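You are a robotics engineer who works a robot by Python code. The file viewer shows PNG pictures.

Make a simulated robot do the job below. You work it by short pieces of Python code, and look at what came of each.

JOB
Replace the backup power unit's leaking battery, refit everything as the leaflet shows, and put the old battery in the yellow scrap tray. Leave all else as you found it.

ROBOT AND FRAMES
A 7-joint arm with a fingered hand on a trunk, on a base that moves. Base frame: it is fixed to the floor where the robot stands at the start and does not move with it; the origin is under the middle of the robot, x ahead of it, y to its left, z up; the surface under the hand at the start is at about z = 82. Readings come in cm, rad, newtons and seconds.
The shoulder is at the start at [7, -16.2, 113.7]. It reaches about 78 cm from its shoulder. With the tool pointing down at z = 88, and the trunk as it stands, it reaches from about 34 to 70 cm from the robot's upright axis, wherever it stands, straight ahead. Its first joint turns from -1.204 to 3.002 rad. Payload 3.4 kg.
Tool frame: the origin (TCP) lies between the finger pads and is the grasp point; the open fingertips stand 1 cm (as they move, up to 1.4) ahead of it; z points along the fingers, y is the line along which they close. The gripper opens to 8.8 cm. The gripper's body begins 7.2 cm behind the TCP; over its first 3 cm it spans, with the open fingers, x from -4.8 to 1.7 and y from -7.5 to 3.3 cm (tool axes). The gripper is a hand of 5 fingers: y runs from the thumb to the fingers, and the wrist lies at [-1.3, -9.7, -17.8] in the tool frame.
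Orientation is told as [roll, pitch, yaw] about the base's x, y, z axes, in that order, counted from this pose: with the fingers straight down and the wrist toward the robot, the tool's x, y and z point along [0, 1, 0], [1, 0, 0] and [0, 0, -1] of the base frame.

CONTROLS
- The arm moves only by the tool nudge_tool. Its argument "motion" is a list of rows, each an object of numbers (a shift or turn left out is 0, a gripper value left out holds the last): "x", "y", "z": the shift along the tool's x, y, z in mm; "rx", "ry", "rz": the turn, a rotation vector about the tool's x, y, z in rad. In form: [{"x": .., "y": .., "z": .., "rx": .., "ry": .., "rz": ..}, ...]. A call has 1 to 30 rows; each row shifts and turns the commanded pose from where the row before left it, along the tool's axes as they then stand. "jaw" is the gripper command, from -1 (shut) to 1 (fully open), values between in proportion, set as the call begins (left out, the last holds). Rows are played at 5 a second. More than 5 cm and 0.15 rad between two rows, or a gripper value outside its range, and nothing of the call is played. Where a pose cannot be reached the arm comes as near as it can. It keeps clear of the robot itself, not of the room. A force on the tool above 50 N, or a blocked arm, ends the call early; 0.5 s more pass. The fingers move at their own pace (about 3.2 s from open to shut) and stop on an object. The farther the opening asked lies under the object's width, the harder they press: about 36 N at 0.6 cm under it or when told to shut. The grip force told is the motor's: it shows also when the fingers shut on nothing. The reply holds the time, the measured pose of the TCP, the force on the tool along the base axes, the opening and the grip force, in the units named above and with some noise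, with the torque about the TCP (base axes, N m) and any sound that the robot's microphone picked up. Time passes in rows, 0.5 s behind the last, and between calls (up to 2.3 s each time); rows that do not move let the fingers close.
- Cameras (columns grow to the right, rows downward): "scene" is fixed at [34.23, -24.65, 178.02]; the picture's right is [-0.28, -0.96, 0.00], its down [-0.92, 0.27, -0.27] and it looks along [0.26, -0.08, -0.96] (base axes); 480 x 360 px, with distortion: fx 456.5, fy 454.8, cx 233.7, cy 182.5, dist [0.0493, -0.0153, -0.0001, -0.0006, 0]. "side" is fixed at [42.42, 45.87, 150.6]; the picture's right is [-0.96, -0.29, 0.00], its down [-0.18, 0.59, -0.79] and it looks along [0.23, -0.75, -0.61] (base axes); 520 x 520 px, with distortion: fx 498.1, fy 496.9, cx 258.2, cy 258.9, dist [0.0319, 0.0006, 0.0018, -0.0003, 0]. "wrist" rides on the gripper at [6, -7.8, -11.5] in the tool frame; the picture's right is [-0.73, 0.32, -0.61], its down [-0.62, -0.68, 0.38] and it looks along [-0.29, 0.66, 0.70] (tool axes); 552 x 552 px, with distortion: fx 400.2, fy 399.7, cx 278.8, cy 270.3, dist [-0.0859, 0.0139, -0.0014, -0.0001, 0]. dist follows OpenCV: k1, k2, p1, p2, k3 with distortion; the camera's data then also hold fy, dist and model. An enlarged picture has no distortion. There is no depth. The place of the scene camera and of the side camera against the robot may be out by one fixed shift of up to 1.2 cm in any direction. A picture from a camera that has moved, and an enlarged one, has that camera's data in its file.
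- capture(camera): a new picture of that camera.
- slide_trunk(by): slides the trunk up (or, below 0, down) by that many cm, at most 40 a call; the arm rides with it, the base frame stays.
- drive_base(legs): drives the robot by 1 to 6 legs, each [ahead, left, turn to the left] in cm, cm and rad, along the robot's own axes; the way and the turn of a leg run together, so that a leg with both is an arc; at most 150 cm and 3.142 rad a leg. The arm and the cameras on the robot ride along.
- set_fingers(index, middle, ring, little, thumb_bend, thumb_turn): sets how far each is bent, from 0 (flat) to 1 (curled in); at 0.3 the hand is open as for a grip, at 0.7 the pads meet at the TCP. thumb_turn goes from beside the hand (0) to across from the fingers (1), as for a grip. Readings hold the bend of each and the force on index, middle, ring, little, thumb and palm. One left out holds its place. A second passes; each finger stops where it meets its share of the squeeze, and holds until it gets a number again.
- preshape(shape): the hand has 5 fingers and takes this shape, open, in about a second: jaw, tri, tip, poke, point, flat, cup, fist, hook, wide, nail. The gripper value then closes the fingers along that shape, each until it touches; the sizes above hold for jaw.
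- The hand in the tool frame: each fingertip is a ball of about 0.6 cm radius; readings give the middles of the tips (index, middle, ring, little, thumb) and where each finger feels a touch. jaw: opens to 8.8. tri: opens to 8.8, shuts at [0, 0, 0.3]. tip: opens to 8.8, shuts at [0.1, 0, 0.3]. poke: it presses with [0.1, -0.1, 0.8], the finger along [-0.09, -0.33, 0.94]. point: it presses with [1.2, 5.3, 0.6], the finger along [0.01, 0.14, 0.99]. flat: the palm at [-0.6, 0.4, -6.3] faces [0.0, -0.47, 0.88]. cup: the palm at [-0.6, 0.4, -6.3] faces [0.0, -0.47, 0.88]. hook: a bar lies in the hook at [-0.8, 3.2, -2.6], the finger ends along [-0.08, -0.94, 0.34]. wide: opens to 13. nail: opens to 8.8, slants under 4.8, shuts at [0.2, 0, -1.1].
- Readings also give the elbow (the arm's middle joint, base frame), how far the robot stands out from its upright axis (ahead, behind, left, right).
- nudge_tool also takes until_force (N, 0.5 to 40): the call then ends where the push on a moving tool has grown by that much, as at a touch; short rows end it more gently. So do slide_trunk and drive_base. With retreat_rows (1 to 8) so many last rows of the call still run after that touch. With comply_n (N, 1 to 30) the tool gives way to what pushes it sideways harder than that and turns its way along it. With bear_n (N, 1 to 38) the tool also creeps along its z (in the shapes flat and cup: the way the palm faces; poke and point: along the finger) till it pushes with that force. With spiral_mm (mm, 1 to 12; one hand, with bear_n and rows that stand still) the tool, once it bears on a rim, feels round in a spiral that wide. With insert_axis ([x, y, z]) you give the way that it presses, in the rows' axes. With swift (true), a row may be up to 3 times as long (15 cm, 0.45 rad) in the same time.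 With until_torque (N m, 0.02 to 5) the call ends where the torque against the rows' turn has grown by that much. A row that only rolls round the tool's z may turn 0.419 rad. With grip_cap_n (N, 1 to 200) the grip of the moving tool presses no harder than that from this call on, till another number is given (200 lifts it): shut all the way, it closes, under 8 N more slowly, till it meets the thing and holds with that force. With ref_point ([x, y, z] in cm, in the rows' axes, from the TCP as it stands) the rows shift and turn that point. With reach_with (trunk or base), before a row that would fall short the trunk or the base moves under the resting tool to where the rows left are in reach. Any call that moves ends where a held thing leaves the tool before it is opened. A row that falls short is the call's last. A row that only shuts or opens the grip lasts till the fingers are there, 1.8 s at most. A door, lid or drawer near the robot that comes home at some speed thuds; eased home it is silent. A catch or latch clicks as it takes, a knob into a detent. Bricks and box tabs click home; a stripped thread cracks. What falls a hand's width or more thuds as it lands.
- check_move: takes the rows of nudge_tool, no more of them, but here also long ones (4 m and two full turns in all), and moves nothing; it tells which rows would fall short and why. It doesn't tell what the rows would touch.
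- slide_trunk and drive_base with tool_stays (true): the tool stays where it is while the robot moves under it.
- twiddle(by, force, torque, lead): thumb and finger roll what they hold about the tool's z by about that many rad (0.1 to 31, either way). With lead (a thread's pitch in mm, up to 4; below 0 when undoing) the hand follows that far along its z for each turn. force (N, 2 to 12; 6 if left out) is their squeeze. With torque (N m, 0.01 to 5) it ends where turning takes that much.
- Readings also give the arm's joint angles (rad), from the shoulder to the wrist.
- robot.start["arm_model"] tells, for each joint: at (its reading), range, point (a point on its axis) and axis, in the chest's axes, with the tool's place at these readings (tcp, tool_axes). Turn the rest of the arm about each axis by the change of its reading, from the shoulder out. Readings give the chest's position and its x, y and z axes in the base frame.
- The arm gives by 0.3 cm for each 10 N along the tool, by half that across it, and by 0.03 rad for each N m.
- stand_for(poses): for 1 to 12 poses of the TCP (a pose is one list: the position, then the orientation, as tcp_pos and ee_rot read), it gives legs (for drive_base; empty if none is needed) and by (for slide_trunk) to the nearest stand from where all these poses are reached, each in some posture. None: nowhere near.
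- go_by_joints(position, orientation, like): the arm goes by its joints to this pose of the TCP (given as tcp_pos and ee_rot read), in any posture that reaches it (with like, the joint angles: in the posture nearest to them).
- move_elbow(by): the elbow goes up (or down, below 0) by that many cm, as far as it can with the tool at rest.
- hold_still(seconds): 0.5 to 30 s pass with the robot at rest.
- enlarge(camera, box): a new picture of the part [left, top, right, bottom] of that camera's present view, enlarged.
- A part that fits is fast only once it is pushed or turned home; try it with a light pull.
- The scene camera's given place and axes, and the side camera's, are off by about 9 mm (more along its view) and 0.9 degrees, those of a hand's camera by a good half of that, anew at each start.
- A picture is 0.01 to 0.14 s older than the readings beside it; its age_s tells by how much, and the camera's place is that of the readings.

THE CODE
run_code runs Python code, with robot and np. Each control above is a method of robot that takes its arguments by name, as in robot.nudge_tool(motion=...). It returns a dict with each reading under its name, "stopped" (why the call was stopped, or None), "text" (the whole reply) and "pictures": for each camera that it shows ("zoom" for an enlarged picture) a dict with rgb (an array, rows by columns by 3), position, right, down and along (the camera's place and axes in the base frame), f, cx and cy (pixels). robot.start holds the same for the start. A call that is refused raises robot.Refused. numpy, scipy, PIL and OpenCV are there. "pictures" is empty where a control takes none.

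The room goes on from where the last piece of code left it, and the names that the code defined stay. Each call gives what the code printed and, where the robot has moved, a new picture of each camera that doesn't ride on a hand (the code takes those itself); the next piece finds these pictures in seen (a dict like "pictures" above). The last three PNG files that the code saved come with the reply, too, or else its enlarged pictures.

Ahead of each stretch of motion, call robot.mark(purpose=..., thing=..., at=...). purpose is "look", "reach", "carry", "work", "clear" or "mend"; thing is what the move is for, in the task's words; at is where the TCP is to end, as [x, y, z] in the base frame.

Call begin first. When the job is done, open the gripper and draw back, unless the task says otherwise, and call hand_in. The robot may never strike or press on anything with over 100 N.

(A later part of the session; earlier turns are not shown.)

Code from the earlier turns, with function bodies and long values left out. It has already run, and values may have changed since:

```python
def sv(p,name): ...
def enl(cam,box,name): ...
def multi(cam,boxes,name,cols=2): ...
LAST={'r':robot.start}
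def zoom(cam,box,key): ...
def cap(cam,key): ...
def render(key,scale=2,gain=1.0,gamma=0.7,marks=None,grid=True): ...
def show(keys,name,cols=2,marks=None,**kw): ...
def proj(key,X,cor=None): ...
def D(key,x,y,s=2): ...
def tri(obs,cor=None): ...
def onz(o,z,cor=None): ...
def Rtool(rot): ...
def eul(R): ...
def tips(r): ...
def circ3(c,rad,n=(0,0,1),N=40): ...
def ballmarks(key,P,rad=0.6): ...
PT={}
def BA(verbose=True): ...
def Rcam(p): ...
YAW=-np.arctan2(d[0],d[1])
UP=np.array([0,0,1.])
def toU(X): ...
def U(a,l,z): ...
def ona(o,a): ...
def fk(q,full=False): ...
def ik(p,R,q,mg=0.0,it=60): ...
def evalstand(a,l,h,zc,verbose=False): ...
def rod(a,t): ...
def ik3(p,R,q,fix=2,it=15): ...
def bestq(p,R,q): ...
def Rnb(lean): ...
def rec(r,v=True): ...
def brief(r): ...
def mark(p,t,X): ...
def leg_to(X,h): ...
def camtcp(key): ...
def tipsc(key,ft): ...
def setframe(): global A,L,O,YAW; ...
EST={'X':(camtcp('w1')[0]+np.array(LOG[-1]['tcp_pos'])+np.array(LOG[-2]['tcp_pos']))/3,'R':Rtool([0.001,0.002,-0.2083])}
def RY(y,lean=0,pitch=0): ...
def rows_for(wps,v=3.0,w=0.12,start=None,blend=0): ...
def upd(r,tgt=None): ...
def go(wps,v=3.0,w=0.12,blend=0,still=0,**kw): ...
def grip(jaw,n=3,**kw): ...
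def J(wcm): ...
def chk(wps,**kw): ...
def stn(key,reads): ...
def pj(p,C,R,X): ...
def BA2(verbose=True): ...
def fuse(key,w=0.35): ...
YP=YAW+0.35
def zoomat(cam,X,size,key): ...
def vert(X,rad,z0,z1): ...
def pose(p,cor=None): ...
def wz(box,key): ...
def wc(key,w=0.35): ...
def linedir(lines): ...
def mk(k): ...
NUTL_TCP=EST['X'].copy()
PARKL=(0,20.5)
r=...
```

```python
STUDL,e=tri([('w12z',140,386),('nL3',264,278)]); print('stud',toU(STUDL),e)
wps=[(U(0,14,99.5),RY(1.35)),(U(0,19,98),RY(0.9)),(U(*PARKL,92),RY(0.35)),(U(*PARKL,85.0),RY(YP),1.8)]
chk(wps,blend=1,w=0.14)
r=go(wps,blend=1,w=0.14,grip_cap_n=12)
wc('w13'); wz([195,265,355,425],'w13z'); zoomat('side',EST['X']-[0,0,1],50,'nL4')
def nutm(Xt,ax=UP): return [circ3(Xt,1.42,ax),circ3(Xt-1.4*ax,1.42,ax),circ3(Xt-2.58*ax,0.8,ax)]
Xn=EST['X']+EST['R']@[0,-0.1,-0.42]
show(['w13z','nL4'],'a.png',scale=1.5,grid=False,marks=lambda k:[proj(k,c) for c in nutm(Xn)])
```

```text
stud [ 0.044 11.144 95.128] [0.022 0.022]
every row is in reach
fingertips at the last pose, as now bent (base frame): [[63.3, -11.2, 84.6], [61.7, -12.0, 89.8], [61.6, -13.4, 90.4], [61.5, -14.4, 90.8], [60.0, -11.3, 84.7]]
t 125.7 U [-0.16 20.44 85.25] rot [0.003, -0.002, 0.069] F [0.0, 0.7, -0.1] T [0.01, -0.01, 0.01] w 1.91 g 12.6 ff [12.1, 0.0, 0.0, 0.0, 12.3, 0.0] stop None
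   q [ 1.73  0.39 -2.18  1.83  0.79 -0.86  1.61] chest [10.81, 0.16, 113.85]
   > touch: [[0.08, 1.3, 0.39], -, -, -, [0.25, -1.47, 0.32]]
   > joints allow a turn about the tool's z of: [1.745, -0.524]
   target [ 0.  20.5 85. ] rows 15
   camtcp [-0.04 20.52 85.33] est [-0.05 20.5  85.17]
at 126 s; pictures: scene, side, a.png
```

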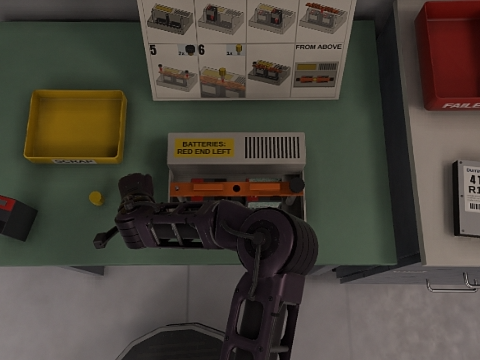

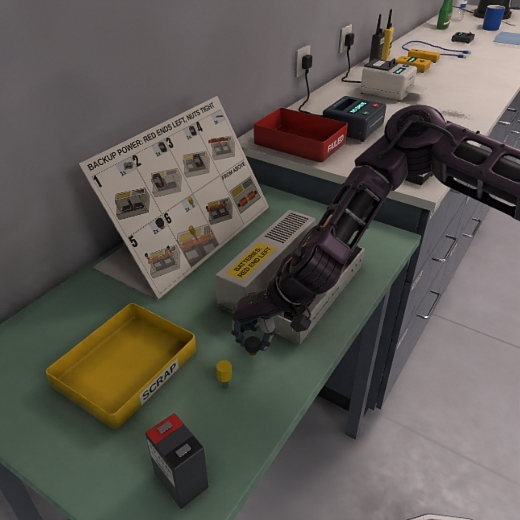

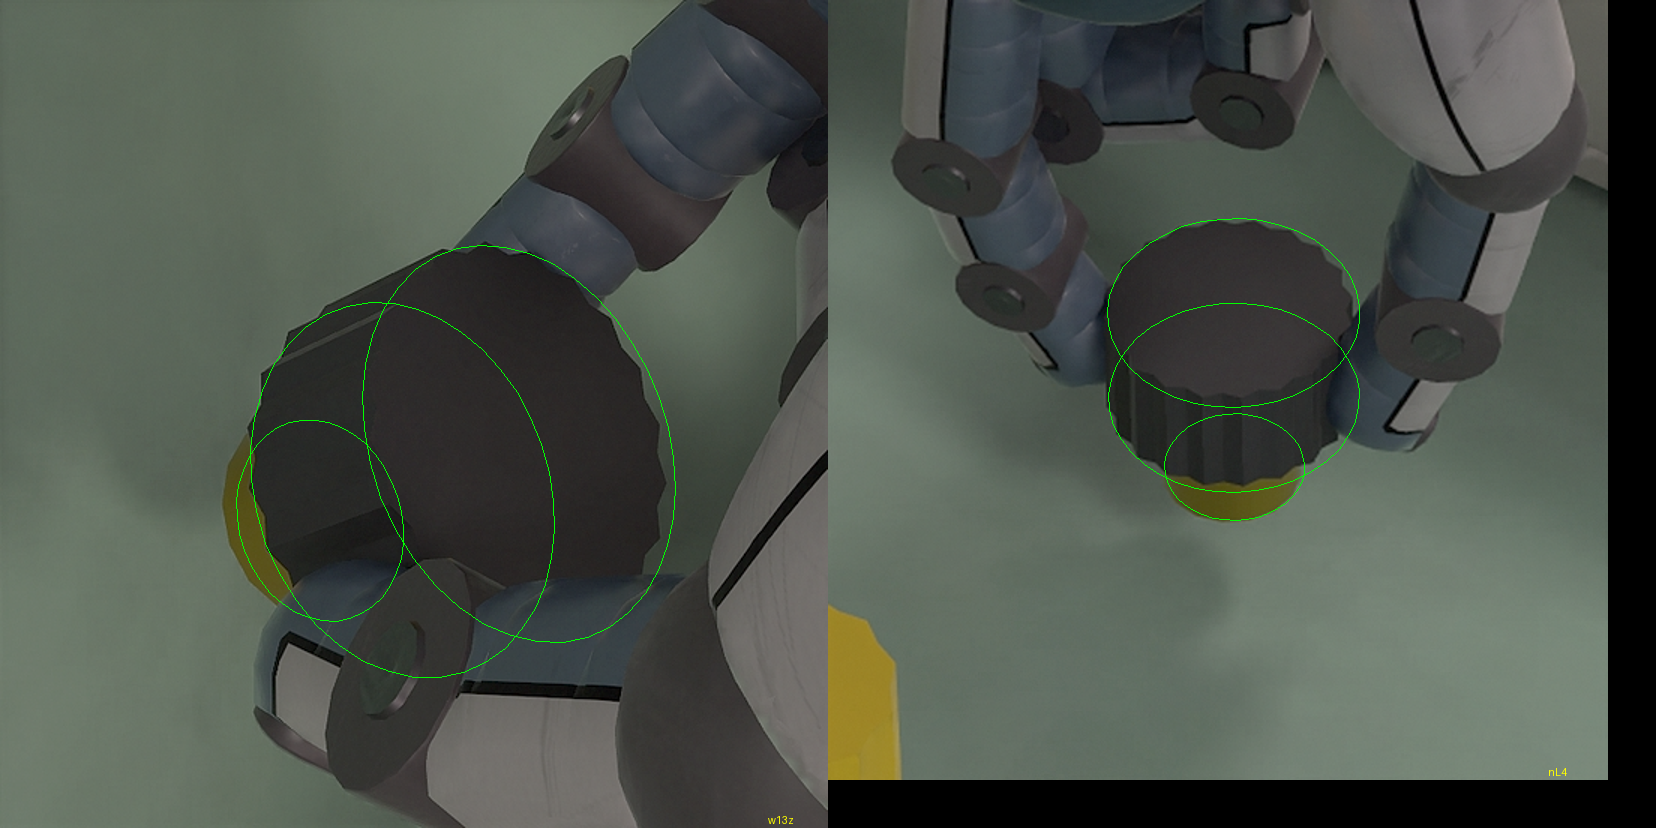

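```python
r=go([(EST['X']-[0,0,0.6],None,0.3),(EST['X']-[0,0,1.5],None,0.1)],until_force=2.5)
mark('clear','left thumb nut',EST['X'])
r=grip(J(4.2),n=3)
wc('w14'); wz([195,265,355,425],'w14z'); zoomat('side',EST['X']-[0,0,1],50,'nL5')
PARKL_TCP=(EST['X'].copy(),EST['R'].copy())
Xn=EST['X']+EST['R']@[0.1,-0.1,-0.42]
show(['w14z','nL5'],'a.png',scale=1.5,grid=False,marks=lambda k:[proj(k,c) for c in nutm(Xn)])
```

```text
t 127.7 U [-0.06 20.46 84.08] rot [0.003, -0.002, 0.069] F [0.2, 0.8, 1.1] T [0.0, 0.0, 0.0] w 1.96 g 12.1 ff [12.2, 0.0, 0.1, 0.0, 12.1, 0.0] stop stopped in row 8: the force on the tool changed by as much as was asked; the commanded pose now lies on the row's line, as far along as the tool got
   q [ 1.7   0.39 -2.18  1.82  0.76 -0.86  1.61] chest [10.79, 0.14, 113.84]
   > touch: [[0.1, 1.33, 0.41], -, -, -, [0.17, -1.51, 0.26]]
   > joints allow a turn about the tool's z of: [1.745, -0.524]
   > stopped in row 8: the force on the tool changed by as much as was asked; the commanded pose now lies on the row's line, as far along as the tool got
   target [-0.05 20.5  83.67] rows 11
t 129.6 U [-0.05 20.47 84.06] rot [0.003, -0.002, 0.069] F [0.5, -0.3, 0.3] T [-0.03, -0.02, 0.01] w 4.16 g 0.0 ff [0.1, 0.1, 0.0, 0.0, 0.1, 0.0] stop None
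   q [ 1.7   0.39 -2.18  1.82  0.76 -0.86  1.61] chest [10.8, 0.14, 113.84]
   > mean force: [-0.04, -0.15, 0.28]
   > joints allow a turn about the tool's z of: [1.745, -0.524]
   tips [[0.04, 2.73, 0.38], [-0.7, -0.33, -3.96], [-2.07, -0.56, -4.68], [-3.05, -0.59, -5.23], [-0.02, -2.82, 0.3]]
   camtcp [-0.17 20.4  84.11] est [-0.1  20.44 84.09]
at 130 s; pictures: scene, side, a.png
```

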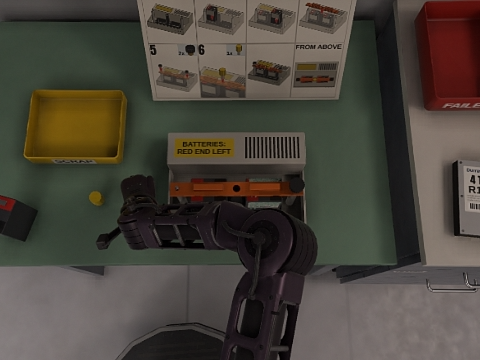

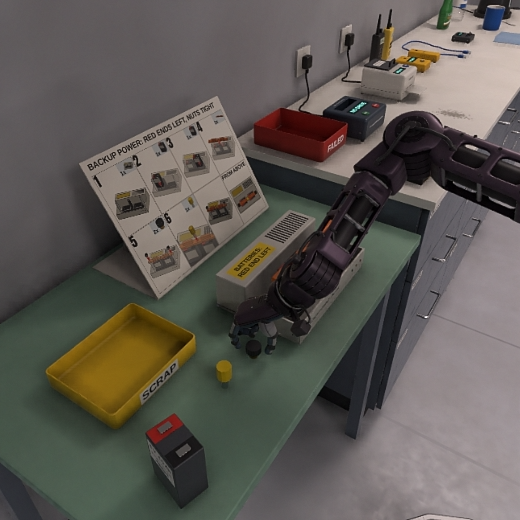

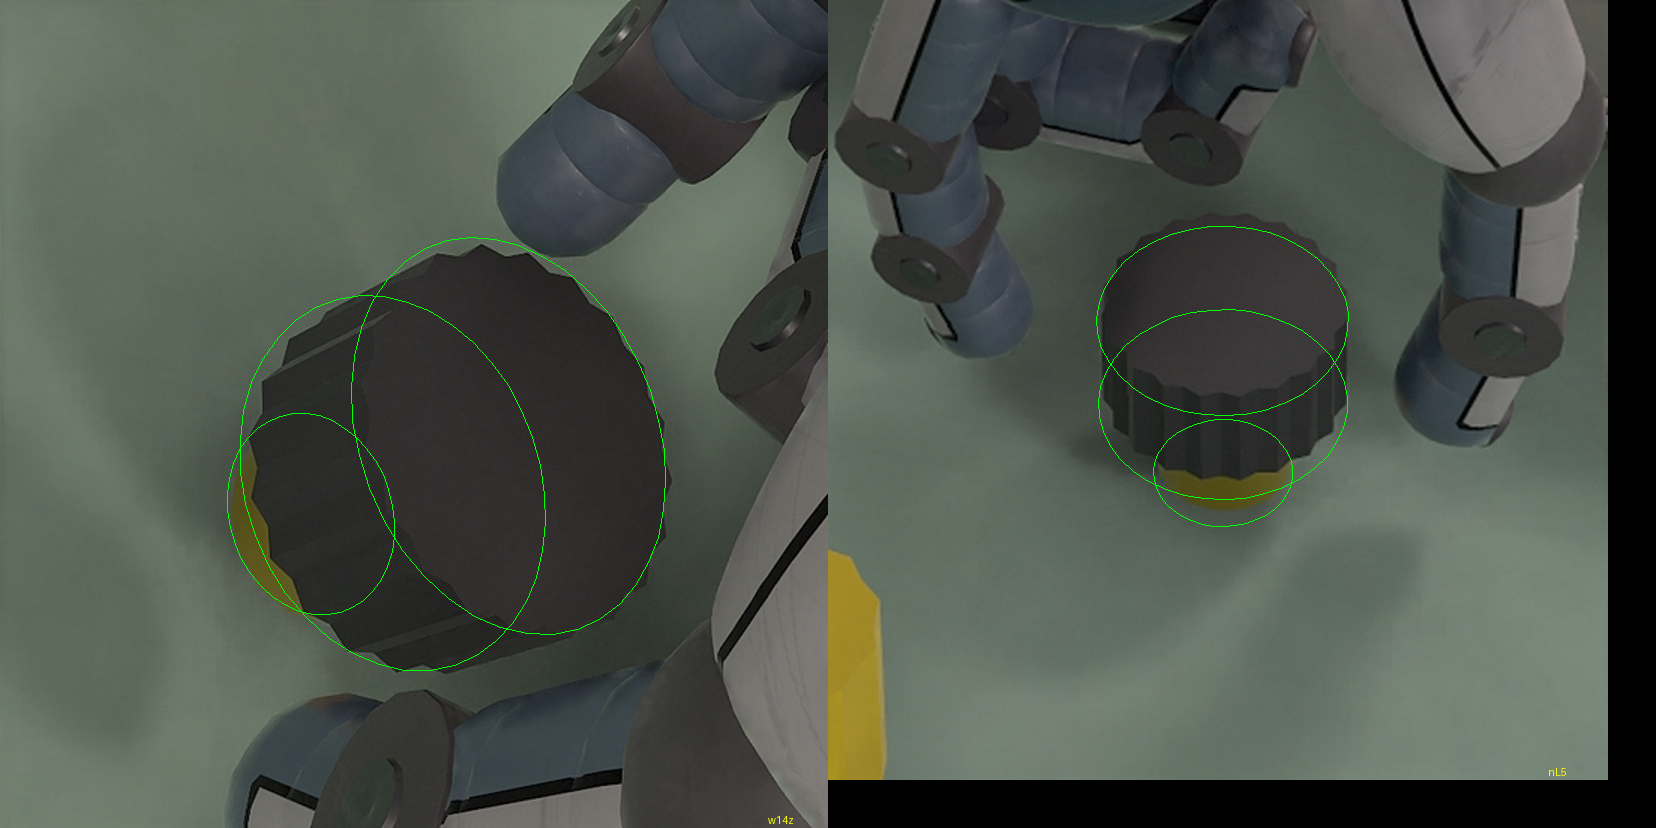

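```python
u=toU(EST['X']); XR=U(0.02,-11.19,96.28)
mark('reach','right thumb nut',XR)
wps=[(U(u[0],u[1],87.5),None,1.8),(U(0,20,96),RY(YAW+0.3)),(U(0,14,100),RY(YAW+0.2)),(U(0,-8.5,100.5),RY(YAW)),(U(0.02,-11.19,99.4),RY(YAW)),(XR,RY(YAW),0.8)]
r=go(wps,v=3.5,blend=1)
wc('w15'); wz([215,255,375,415],'w15z'); zoomat('side',U(0,-11.17,96),40,'nR0')
def mk(k): return ballmarks(k,(EST['X']+np.array(LAST['r']['fingertips'])@EST['R'].T)[[0,4]])+[proj(k,circ3(PT['nutR'],1.42))]
show(['w9z','w15z','nR0'],'a.png',scale=1.5,grid=False,marks=lambda k: mk(k) if k!='w9z' else [])
```

```text
t 134.1 U [ -0.09 -11.32  96.44] rot [-0.005, -0.001, -0.284] F [0.7, 0.3, 0.3] T [0.02, -0.01, -0.01] w 4.16 g 0.2 ff [0.1, 0.1, 0.0, 0.0, 0.1, 0.0] stop None
   q [ 2.07  1.29 -2.15  1.94  1.17 -0.97  0.87] chest [10.88, -0.08, 113.73]
   > joints allow a turn about the tool's z of: [1.222, -1.571]
   target [  0.02 -11.19  96.28] rows 20
   camtcp [  0.02 -11.24  96.51] est [ -0.   -11.23  96.39]
at 134 s; pictures: scene, side, a.png
```

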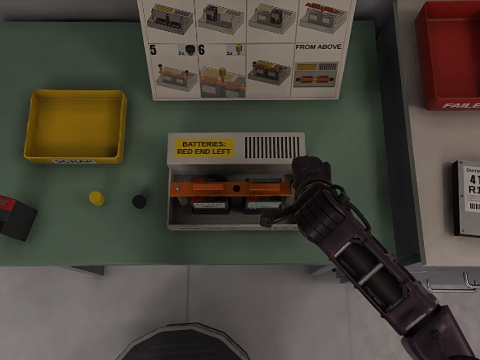

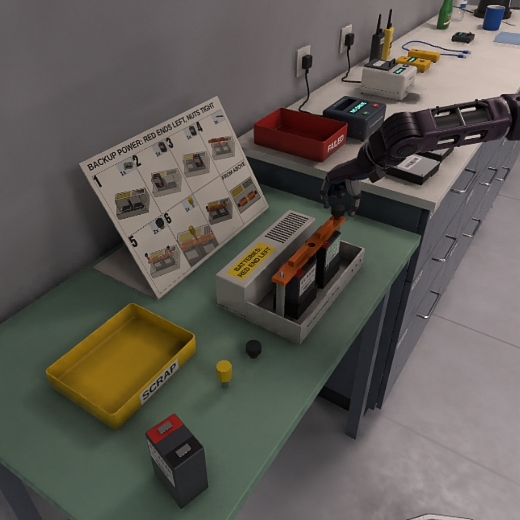

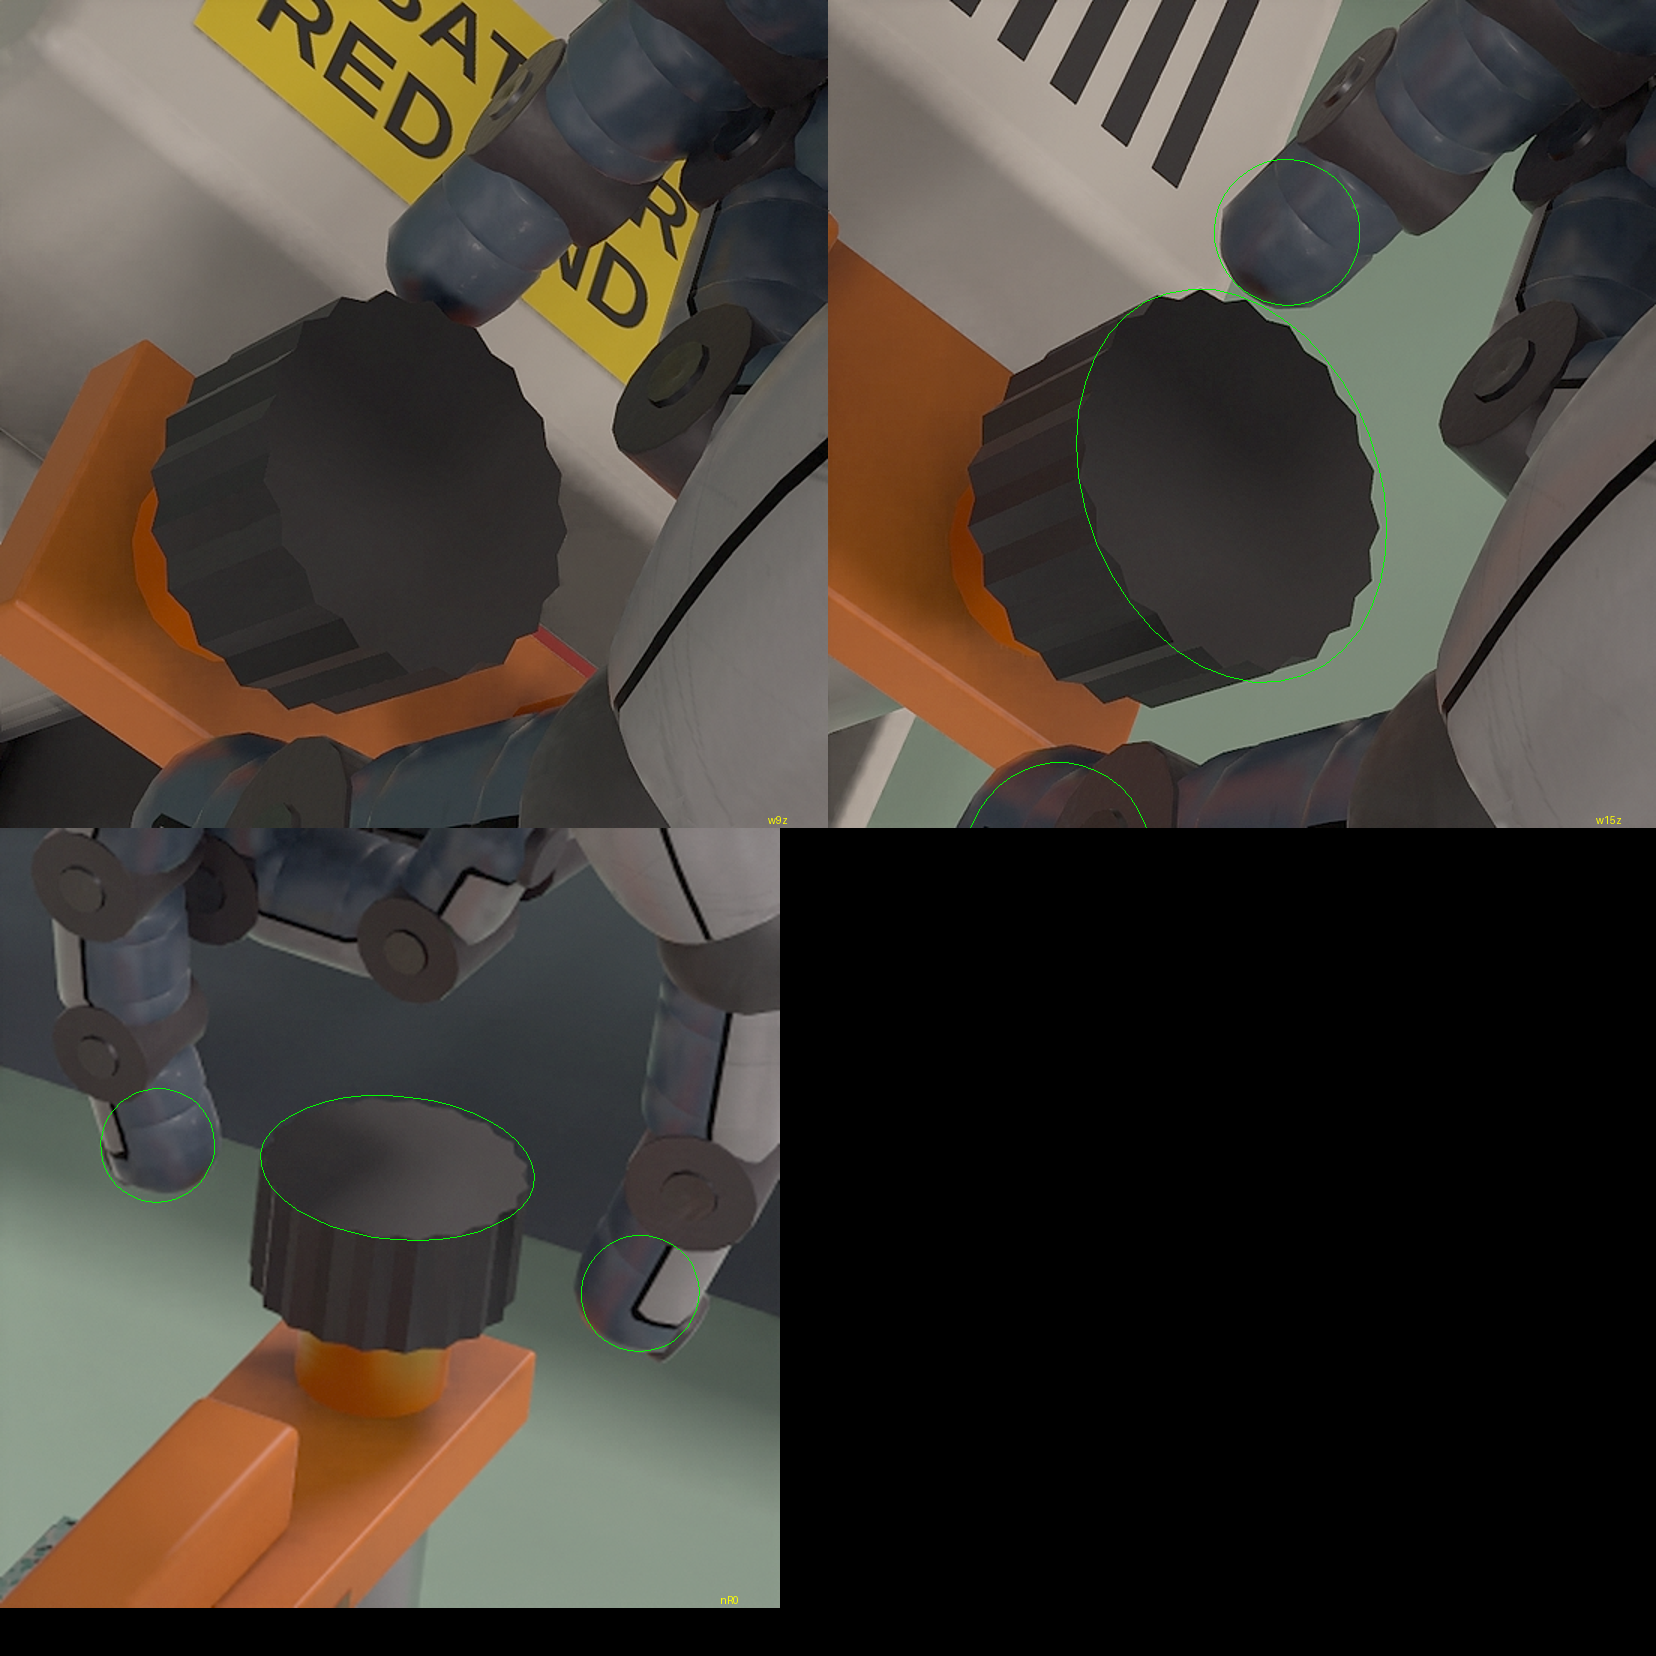

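```python
NUTR_TCP=EST['X'].copy()
mark('work','right thumb nut',EST['X']+[0,0,0.8])
r=rec(robot.twiddle(by=-28,force=10,lead=-1.0)); upd(r); print(r['fingertips'])
wc('w16',0.5); wz([215,255,375,415],'w16z'); zoomat('side',U(0,-11.17,96),40,'nR1')
show(['w16z','nR1'],'a.png',scale=1.5,grid=False)
```

```text
t 198.5 U [  0.2  -11.14  96.71] rot [0.022, -0.004, 0.935] F [-0.9, 1.0, -0.6] T [-0.01, -0.04, 0.0] w 2.88 g 0.0 ff [0.0, 0.0, 0.1, 0.0, 0.0, 0.0] stop None
   q [ 1.78  1.17 -1.85  1.37  2.25 -1.17 -1.09] chest [10.9, -0.09, 113.73]
   > mean force: [0.35, -0.18, -0.41]
   > fingers rolled: -10.647
   > strokes: 7
[[0.02, 2.11, 0.38], [-0.73, -0.35, -4.16], [-2.05, -0.63, -4.86], [-3.09, -0.73, -5.38], [0.06, -2.24, 0.2]]
   camtcp [  0.17 -11.13  96.91] est [  0.18 -11.13  96.81]
at 199 s; pictures: scene, side, a.png
```

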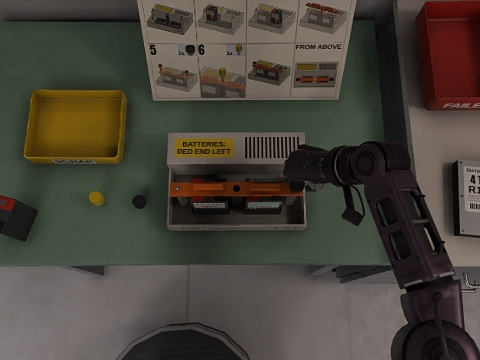

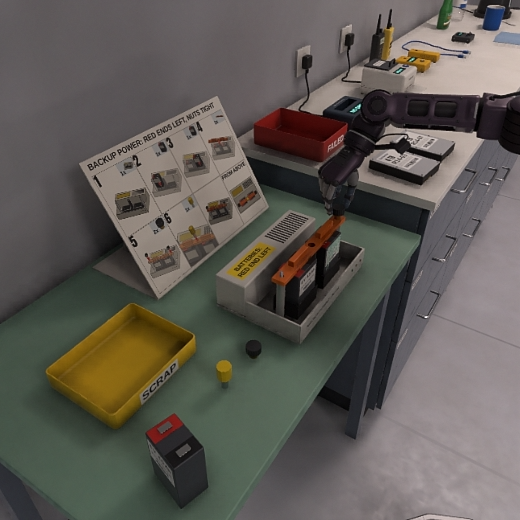

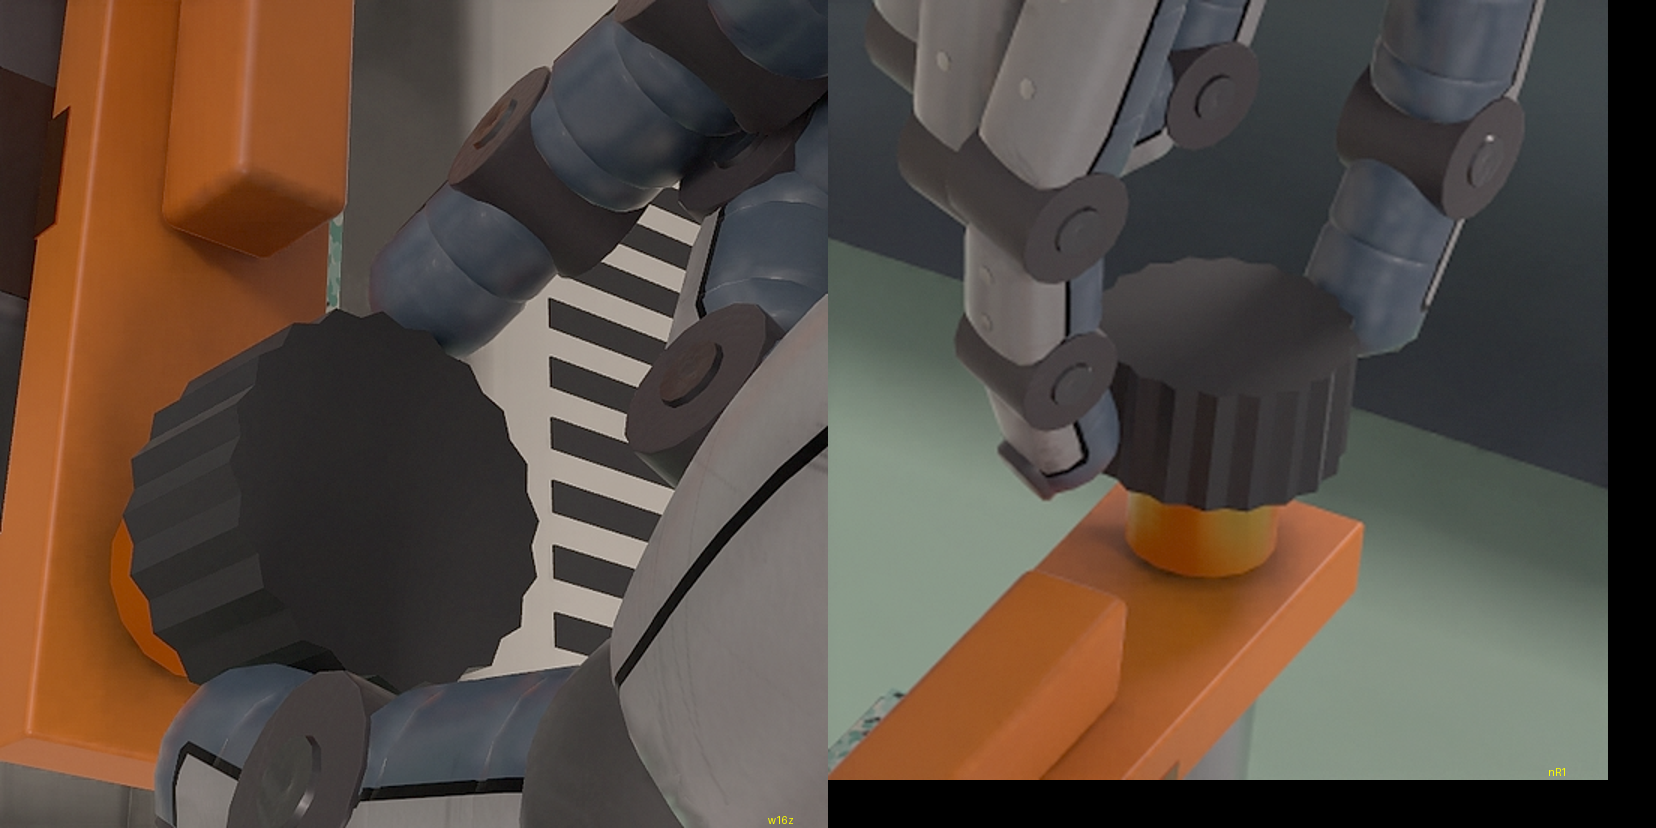

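```python
r=go([(U(0.02,-11.17,96.38),RY(YAW-0.2))],w=0.148)
r=rec(robot.twiddle(by=-18,force=8,lead=-1.0)); upd(r); print(r['fingertips'])
wc('w17',0.5); wz([215,255,375,415],'w17z'); zoomat('side',U(0,-11.17,96),40,'nR2')
show(['w17z','nR2'],'a.png',scale=1.5,grid=False)
```

```text
t 201.0 U [ -0.06 -11.17  96.37] rot [0.004, -0.008, -0.485] F [-0.1, -0.7, -0.2] T [-0.01, -0.04, 0.01] w 2.89 g 0.2 ff [0.0, 0.1, 0.1, 0.1, 0.0, 0.0] stop None
   q [ 1.95  1.27 -2.02  1.98  1.05 -1.11  1.13] chest [10.88, -0.08, 113.72]
   > joints allow a turn about the tool's z of: [1.047, -1.92]
   target [  0.02 -11.17  96.38] rows 10
t 254.6 U [  0.22 -11.09  97.1 ] rot [0.005, -0.02, 1.089] F [-0.7, 0.2, -0.6] T [0.02, 0.02, 0.01] w 2.25 g 8.1 ff [8.1, 0.0, 0.0, 0.1, 8.8, 0.0] stop it has come off its thread and is still held
   q [ 1.73  1.13 -1.78  1.29  2.28 -1.29 -1.26] chest [10.89, -0.11, 113.72]
   > touch: [[0.02, 1.32, 0.28], -, -, -, [0.04, -1.42, 0.34]]
   > fingers rolled: -9.948
   > strokes: 7
   > stopped: it has come off its thread and is still held
[[0.06, 1.75, 0.36], [-0.7, -0.22, -4.95], [-2.08, -0.39, -5.46], [-3.15, -0.57, -5.82], [-0.01, -1.89, 0.35]]
   camtcp [  0.21 -11.09  97.28] est [  0.21 -11.09  97.19]
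at 255 s; pictures: scene, side, a.png
```

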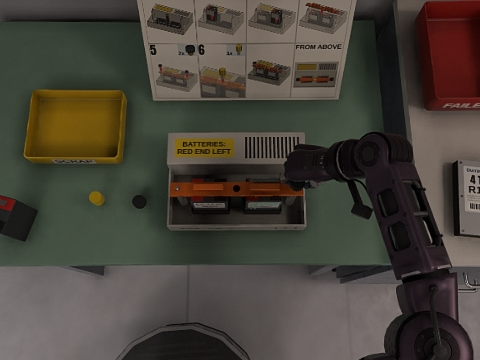

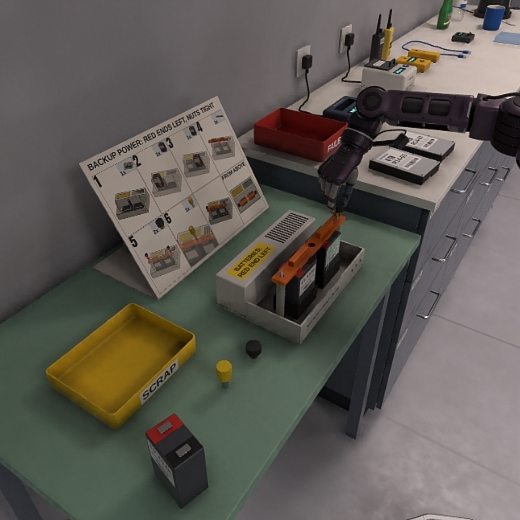

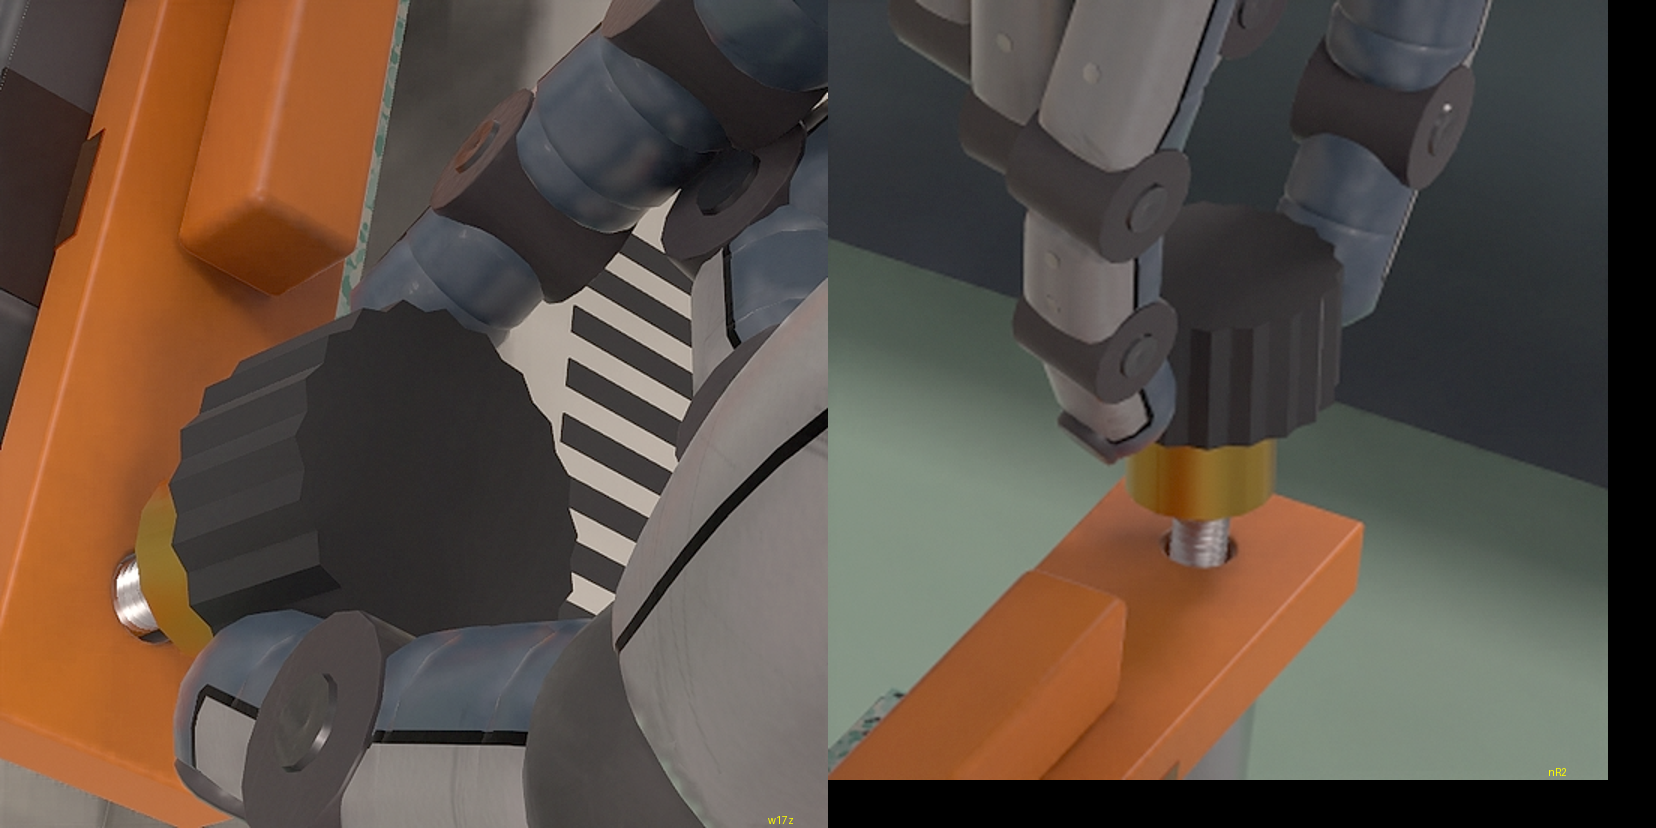

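```python
PARKR=(-1,-19.5)
mark('carry','right thumb nut',U(*PARKR,84.1))
r=go([(EST['X']+[0,0,1.6],)],v=0.55,until_force=4)
wc('w18'); wz([195,265,355,425],'w18z'); zoomat('side',U(0,-11.17,96),40,'nR3')
if not r['stopped'] and r['width']>1.5:
    wps=[(U(0,-14,99.3),RY(0.8)),(U(-0.5,-18.5,97.5),RY(0.35)),(U(*PARKR,92),RY(YAW+0.2)),(U(*PARKR,84.9),RY(YAW),1.8)]
    chk(wps,blend=1,w=0.14)
    r=go(wps,blend=1,w=0.14)
    wc('w19'); wz([195,265,355,425],'w19z')
    Xn=EST['X']+EST['R']@[0,-0.1,-0.42]
    show(['w18z','nR3','w19z'],'a.png',scale=1.5,grid=False,marks=lambda k:[proj(k,c) for c in nutm(Xn)] if k=='w19z' else [])
```

```text
t 255.6 U [  0.16 -11.09  98.91] rot [0.005, -0.022, 1.089] F [0.5, -0.6, 0.0] T [0.01, 0.01, -0.02] w 2.09 g 12.3 ff [11.5, 0.0, 0.1, 0.0, 11.8, 0.0] stop None
   q [ 1.76  1.14 -1.77  1.29  2.28 -1.32 -1.23] chest [10.9, -0.09, 113.72]
   > touch: [[0.0, 1.48, 0.31], -, -, -, [-0.06, -1.36, 0.21]]
   > joints allow a turn about the tool's z of: [2.618, -0.175]
   target [  0.21 -11.09  98.79] rows 3
   camtcp [  0.13 -11.23  98.91] est [  0.17 -11.14  98.85]
every row is in reach
fingertips at the last pose, as now bent (base frame): [[51.5, -49.9, 84.6], [49.4, -50.2, 89.8], [49.0, -51.5, 90.4], [48.5, -52.4, 90.9], [48.2, -49.2, 84.5]]
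t 259.2 U [ -1.26 -19.73  84.81] rot [0.001, -0.002, -0.276] F [0.1, -0.4, 0.3] T [0.0, 0.03, 0.03] w 2.1 g 11.8 ff [11.4, 0.0, 0.1, 0.0, 11.6, 0.0] stop None
   q [ 1.66  1.4  -2.07  1.72  1.09 -0.6   0.68] chest [10.86, -0.1, 113.74]
   > touch: [[-0.08, 1.41, 0.28], -, -, -, [-0.06, -1.35, 0.32]]
   > joints allow a turn about the tool's z of: [1.92, 0.0]
   target [ -1.  -19.5  84.9] rows 15
   camtcp [ -1.11 -19.71  84.92] est [ -1.09 -19.62  84.89]
at 259 s; pictures: scene, side, a.png
```

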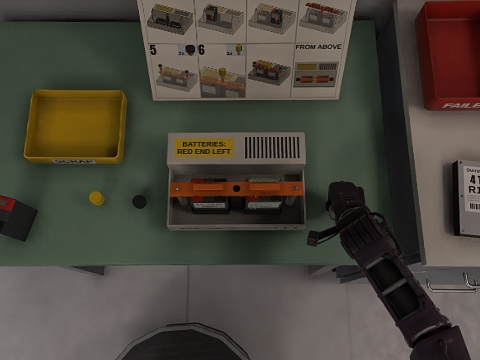

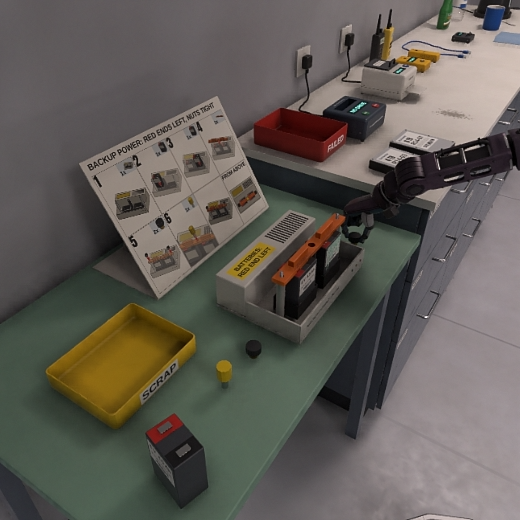

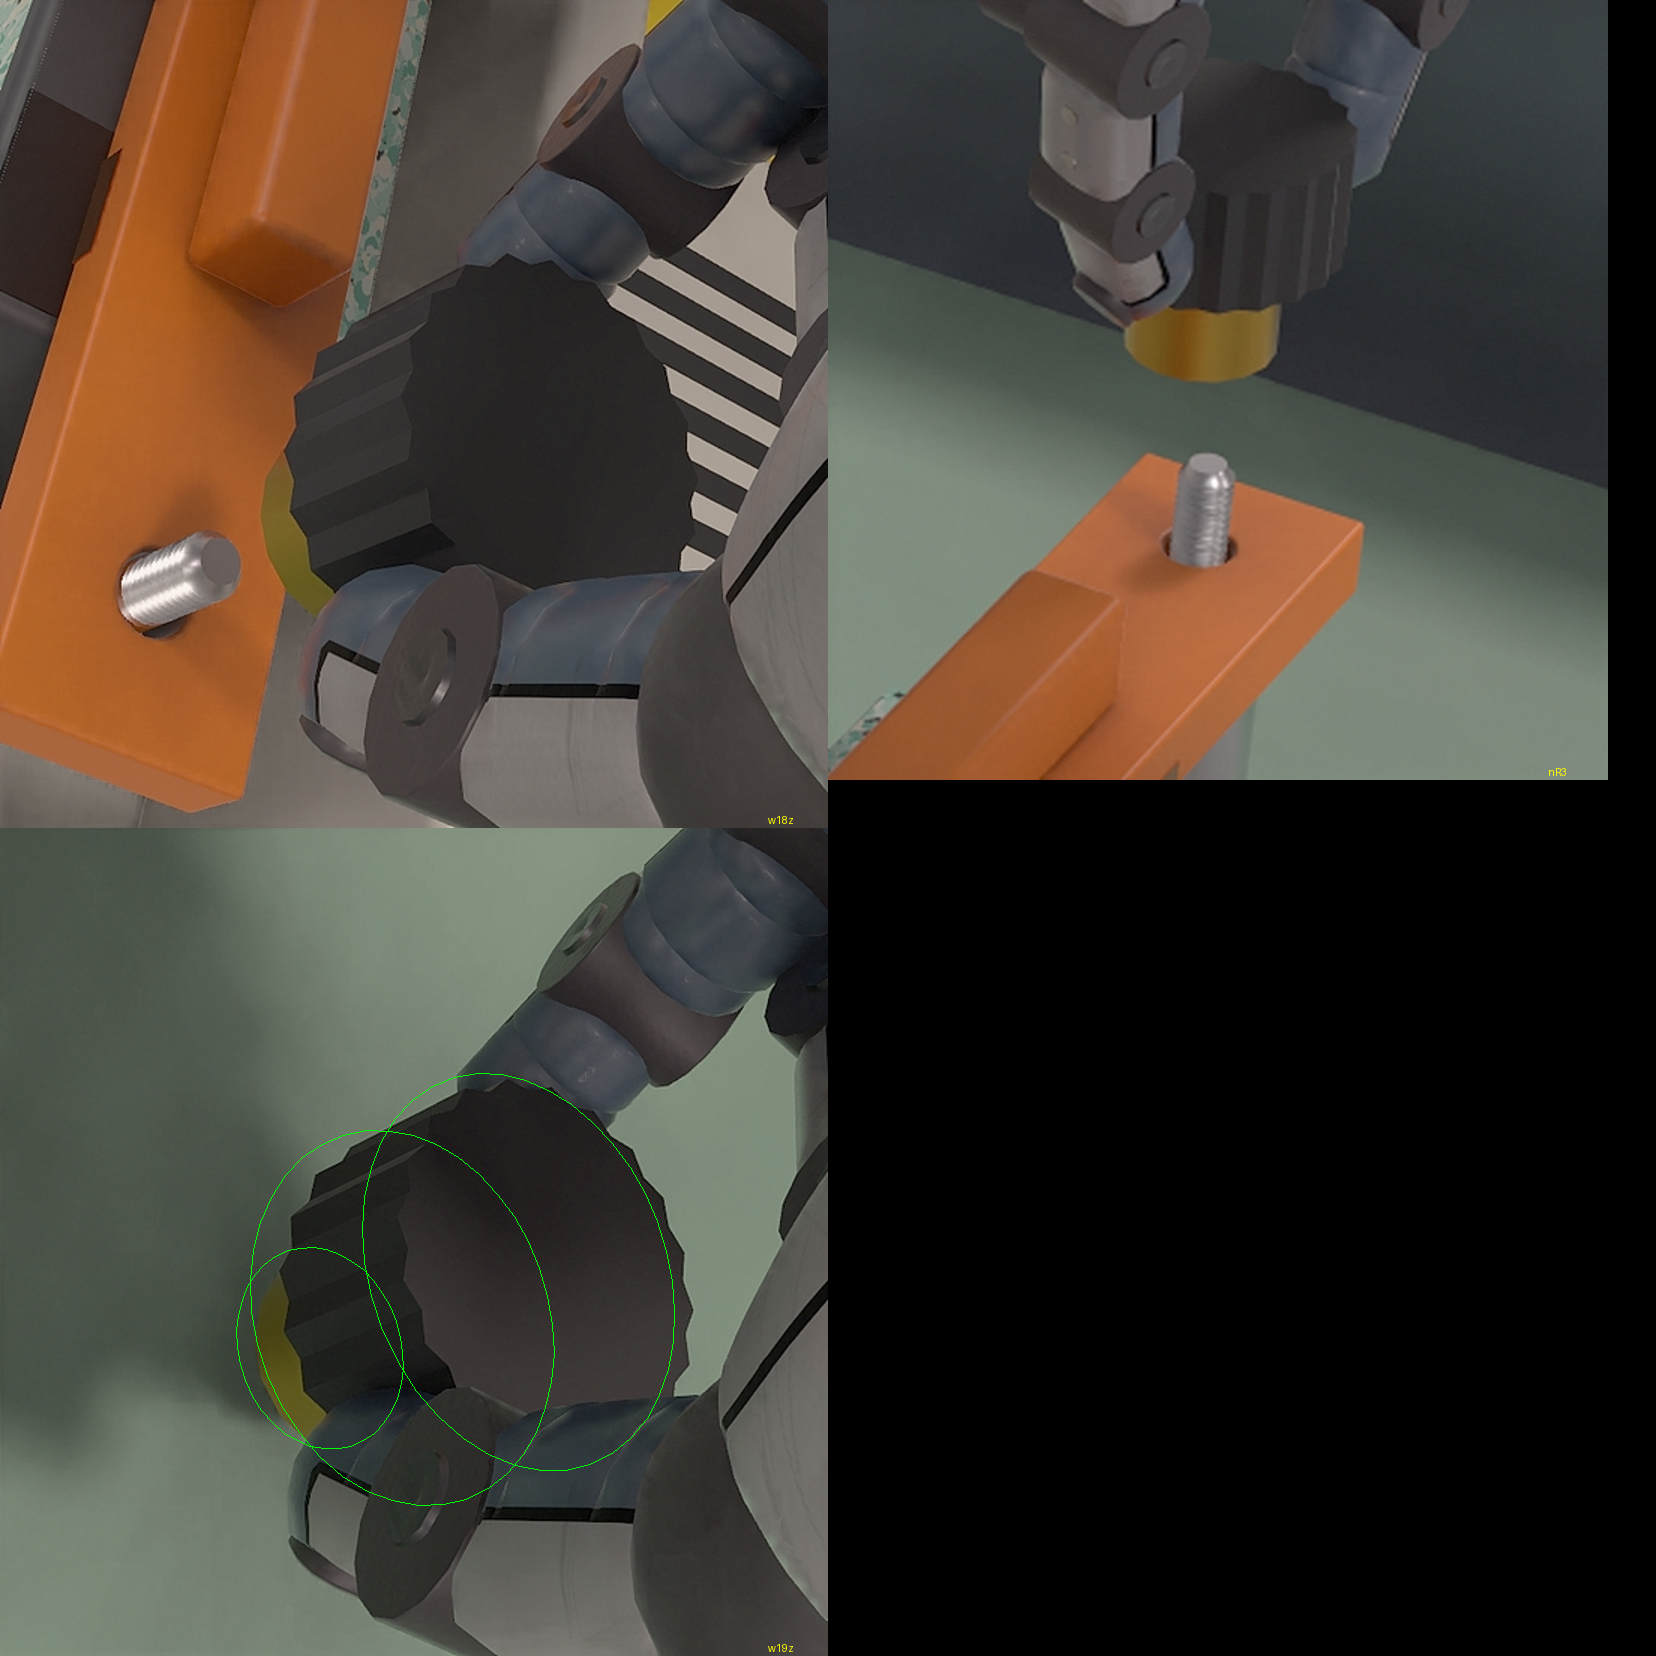

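```python
r=go([(EST['X']-[0,0,0.2],None,0.2),(EST['X']-[0,0,1.4],None,0.1)],until_force=2.5)
mark('clear','right thumb nut',EST['X'])
r=grip(J(4.2),n=3)
wc('w20'); wz([195,265,355,425],'w20z')
PARKR_TCP=(EST['X'].copy(),EST['R'].copy())
Xn=EST['X']+EST['R']@[-0.15,-0.05,-0.42]
show(['w20z'],'a.png',scale=1.5,grid=False,marks=lambda k:[proj(k,c) for c in nutm(Xn)])
STUDR,e=tri([D('w18z',220,561,1.5),D('nR3',1209-828,464,1.5)]); print('studR',toU(STUDR),e)
zoom('scene',[155,120,320,245],'sc6'); zoom('side',[210,200,370,360],'si13')
lm=['labTL','labTR','labBL','labBR','ventTL','ventBL','ventTR','ventBR','ledG','ledY','ledR','caseFLtop','barFLtop','barFRtop','hole']
show('sc6','b.png',grid=False,marks=lambda k:[proj(k,PT[n]) for n in lm]+[proj(k,STUDL),proj(k,STUDR)]); show('si13','c.png',grid=False,marks=lambda k:[proj(k,PT[n]) for n in lm])
```

```text
t 261.4 U [ -1.05 -19.61  84.1 ] rot [0.001, -0.002, -0.276] F [0.5, 1.0, 1.0] T [-0.01, -0.04, -0.01] w 2.1 g 12.2 ff [11.7, 0.0, 0.1, 0.0, 12.3, 0.0] stop stopped in row 9: the force on the tool changed by as much as was asked; the commanded pose now lies on the row's line, as far along as the tool got
   q [ 1.64  1.39 -2.07  1.71  1.08 -0.58  0.7 ] chest [10.83, -0.07, 113.74]
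   > touch: [[-0.06, 1.37, 0.38], -, -, -, [-0.12, -1.41, 0.3]]
   > joints allow a turn about the tool's z of: [2.094, 0.0]
   > stopped in row 9: the force on the tool changed by as much as was asked; the commanded pose now lies on the row's line, as far along as the tool got
   target [ -1.09 -19.62  83.49] rows 13
t 262.9 U [ -1.   -19.61  84.06] rot [0.001, -0.002, -0.276] F [0.2, 0.0, -0.7] T [-0.01, -0.03, -0.05] w 4.14 g 0.1 ff [0.0, 0.1, 0.1, 0.1, 0.1, 0.1] stop None
   q [ 1.64  1.38 -2.07  1.71  1.08 -0.58  0.7 ] chest [10.86, -0.1, 113.74]
   > mean force: [0.02, 0.23, 0.83]
   > joints allow a turn about the tool's z of: [2.094, 0.0]
   tips [[0.0, 2.71, 0.44], [-0.73, -0.26, -4.01], [-2.08, -0.62, -4.7], [-3.14, -0.74, -5.31], [-0.04, -2.84, 0.28]]
   camtcp [ -1.07 -19.62  84.15] est [ -1.05 -19.62  84.11]
studR [  0.074 -11.197  95.161] [0.067 0.067]
at 263 s; pictures: scene, side, a.png, b.png, c.png
```

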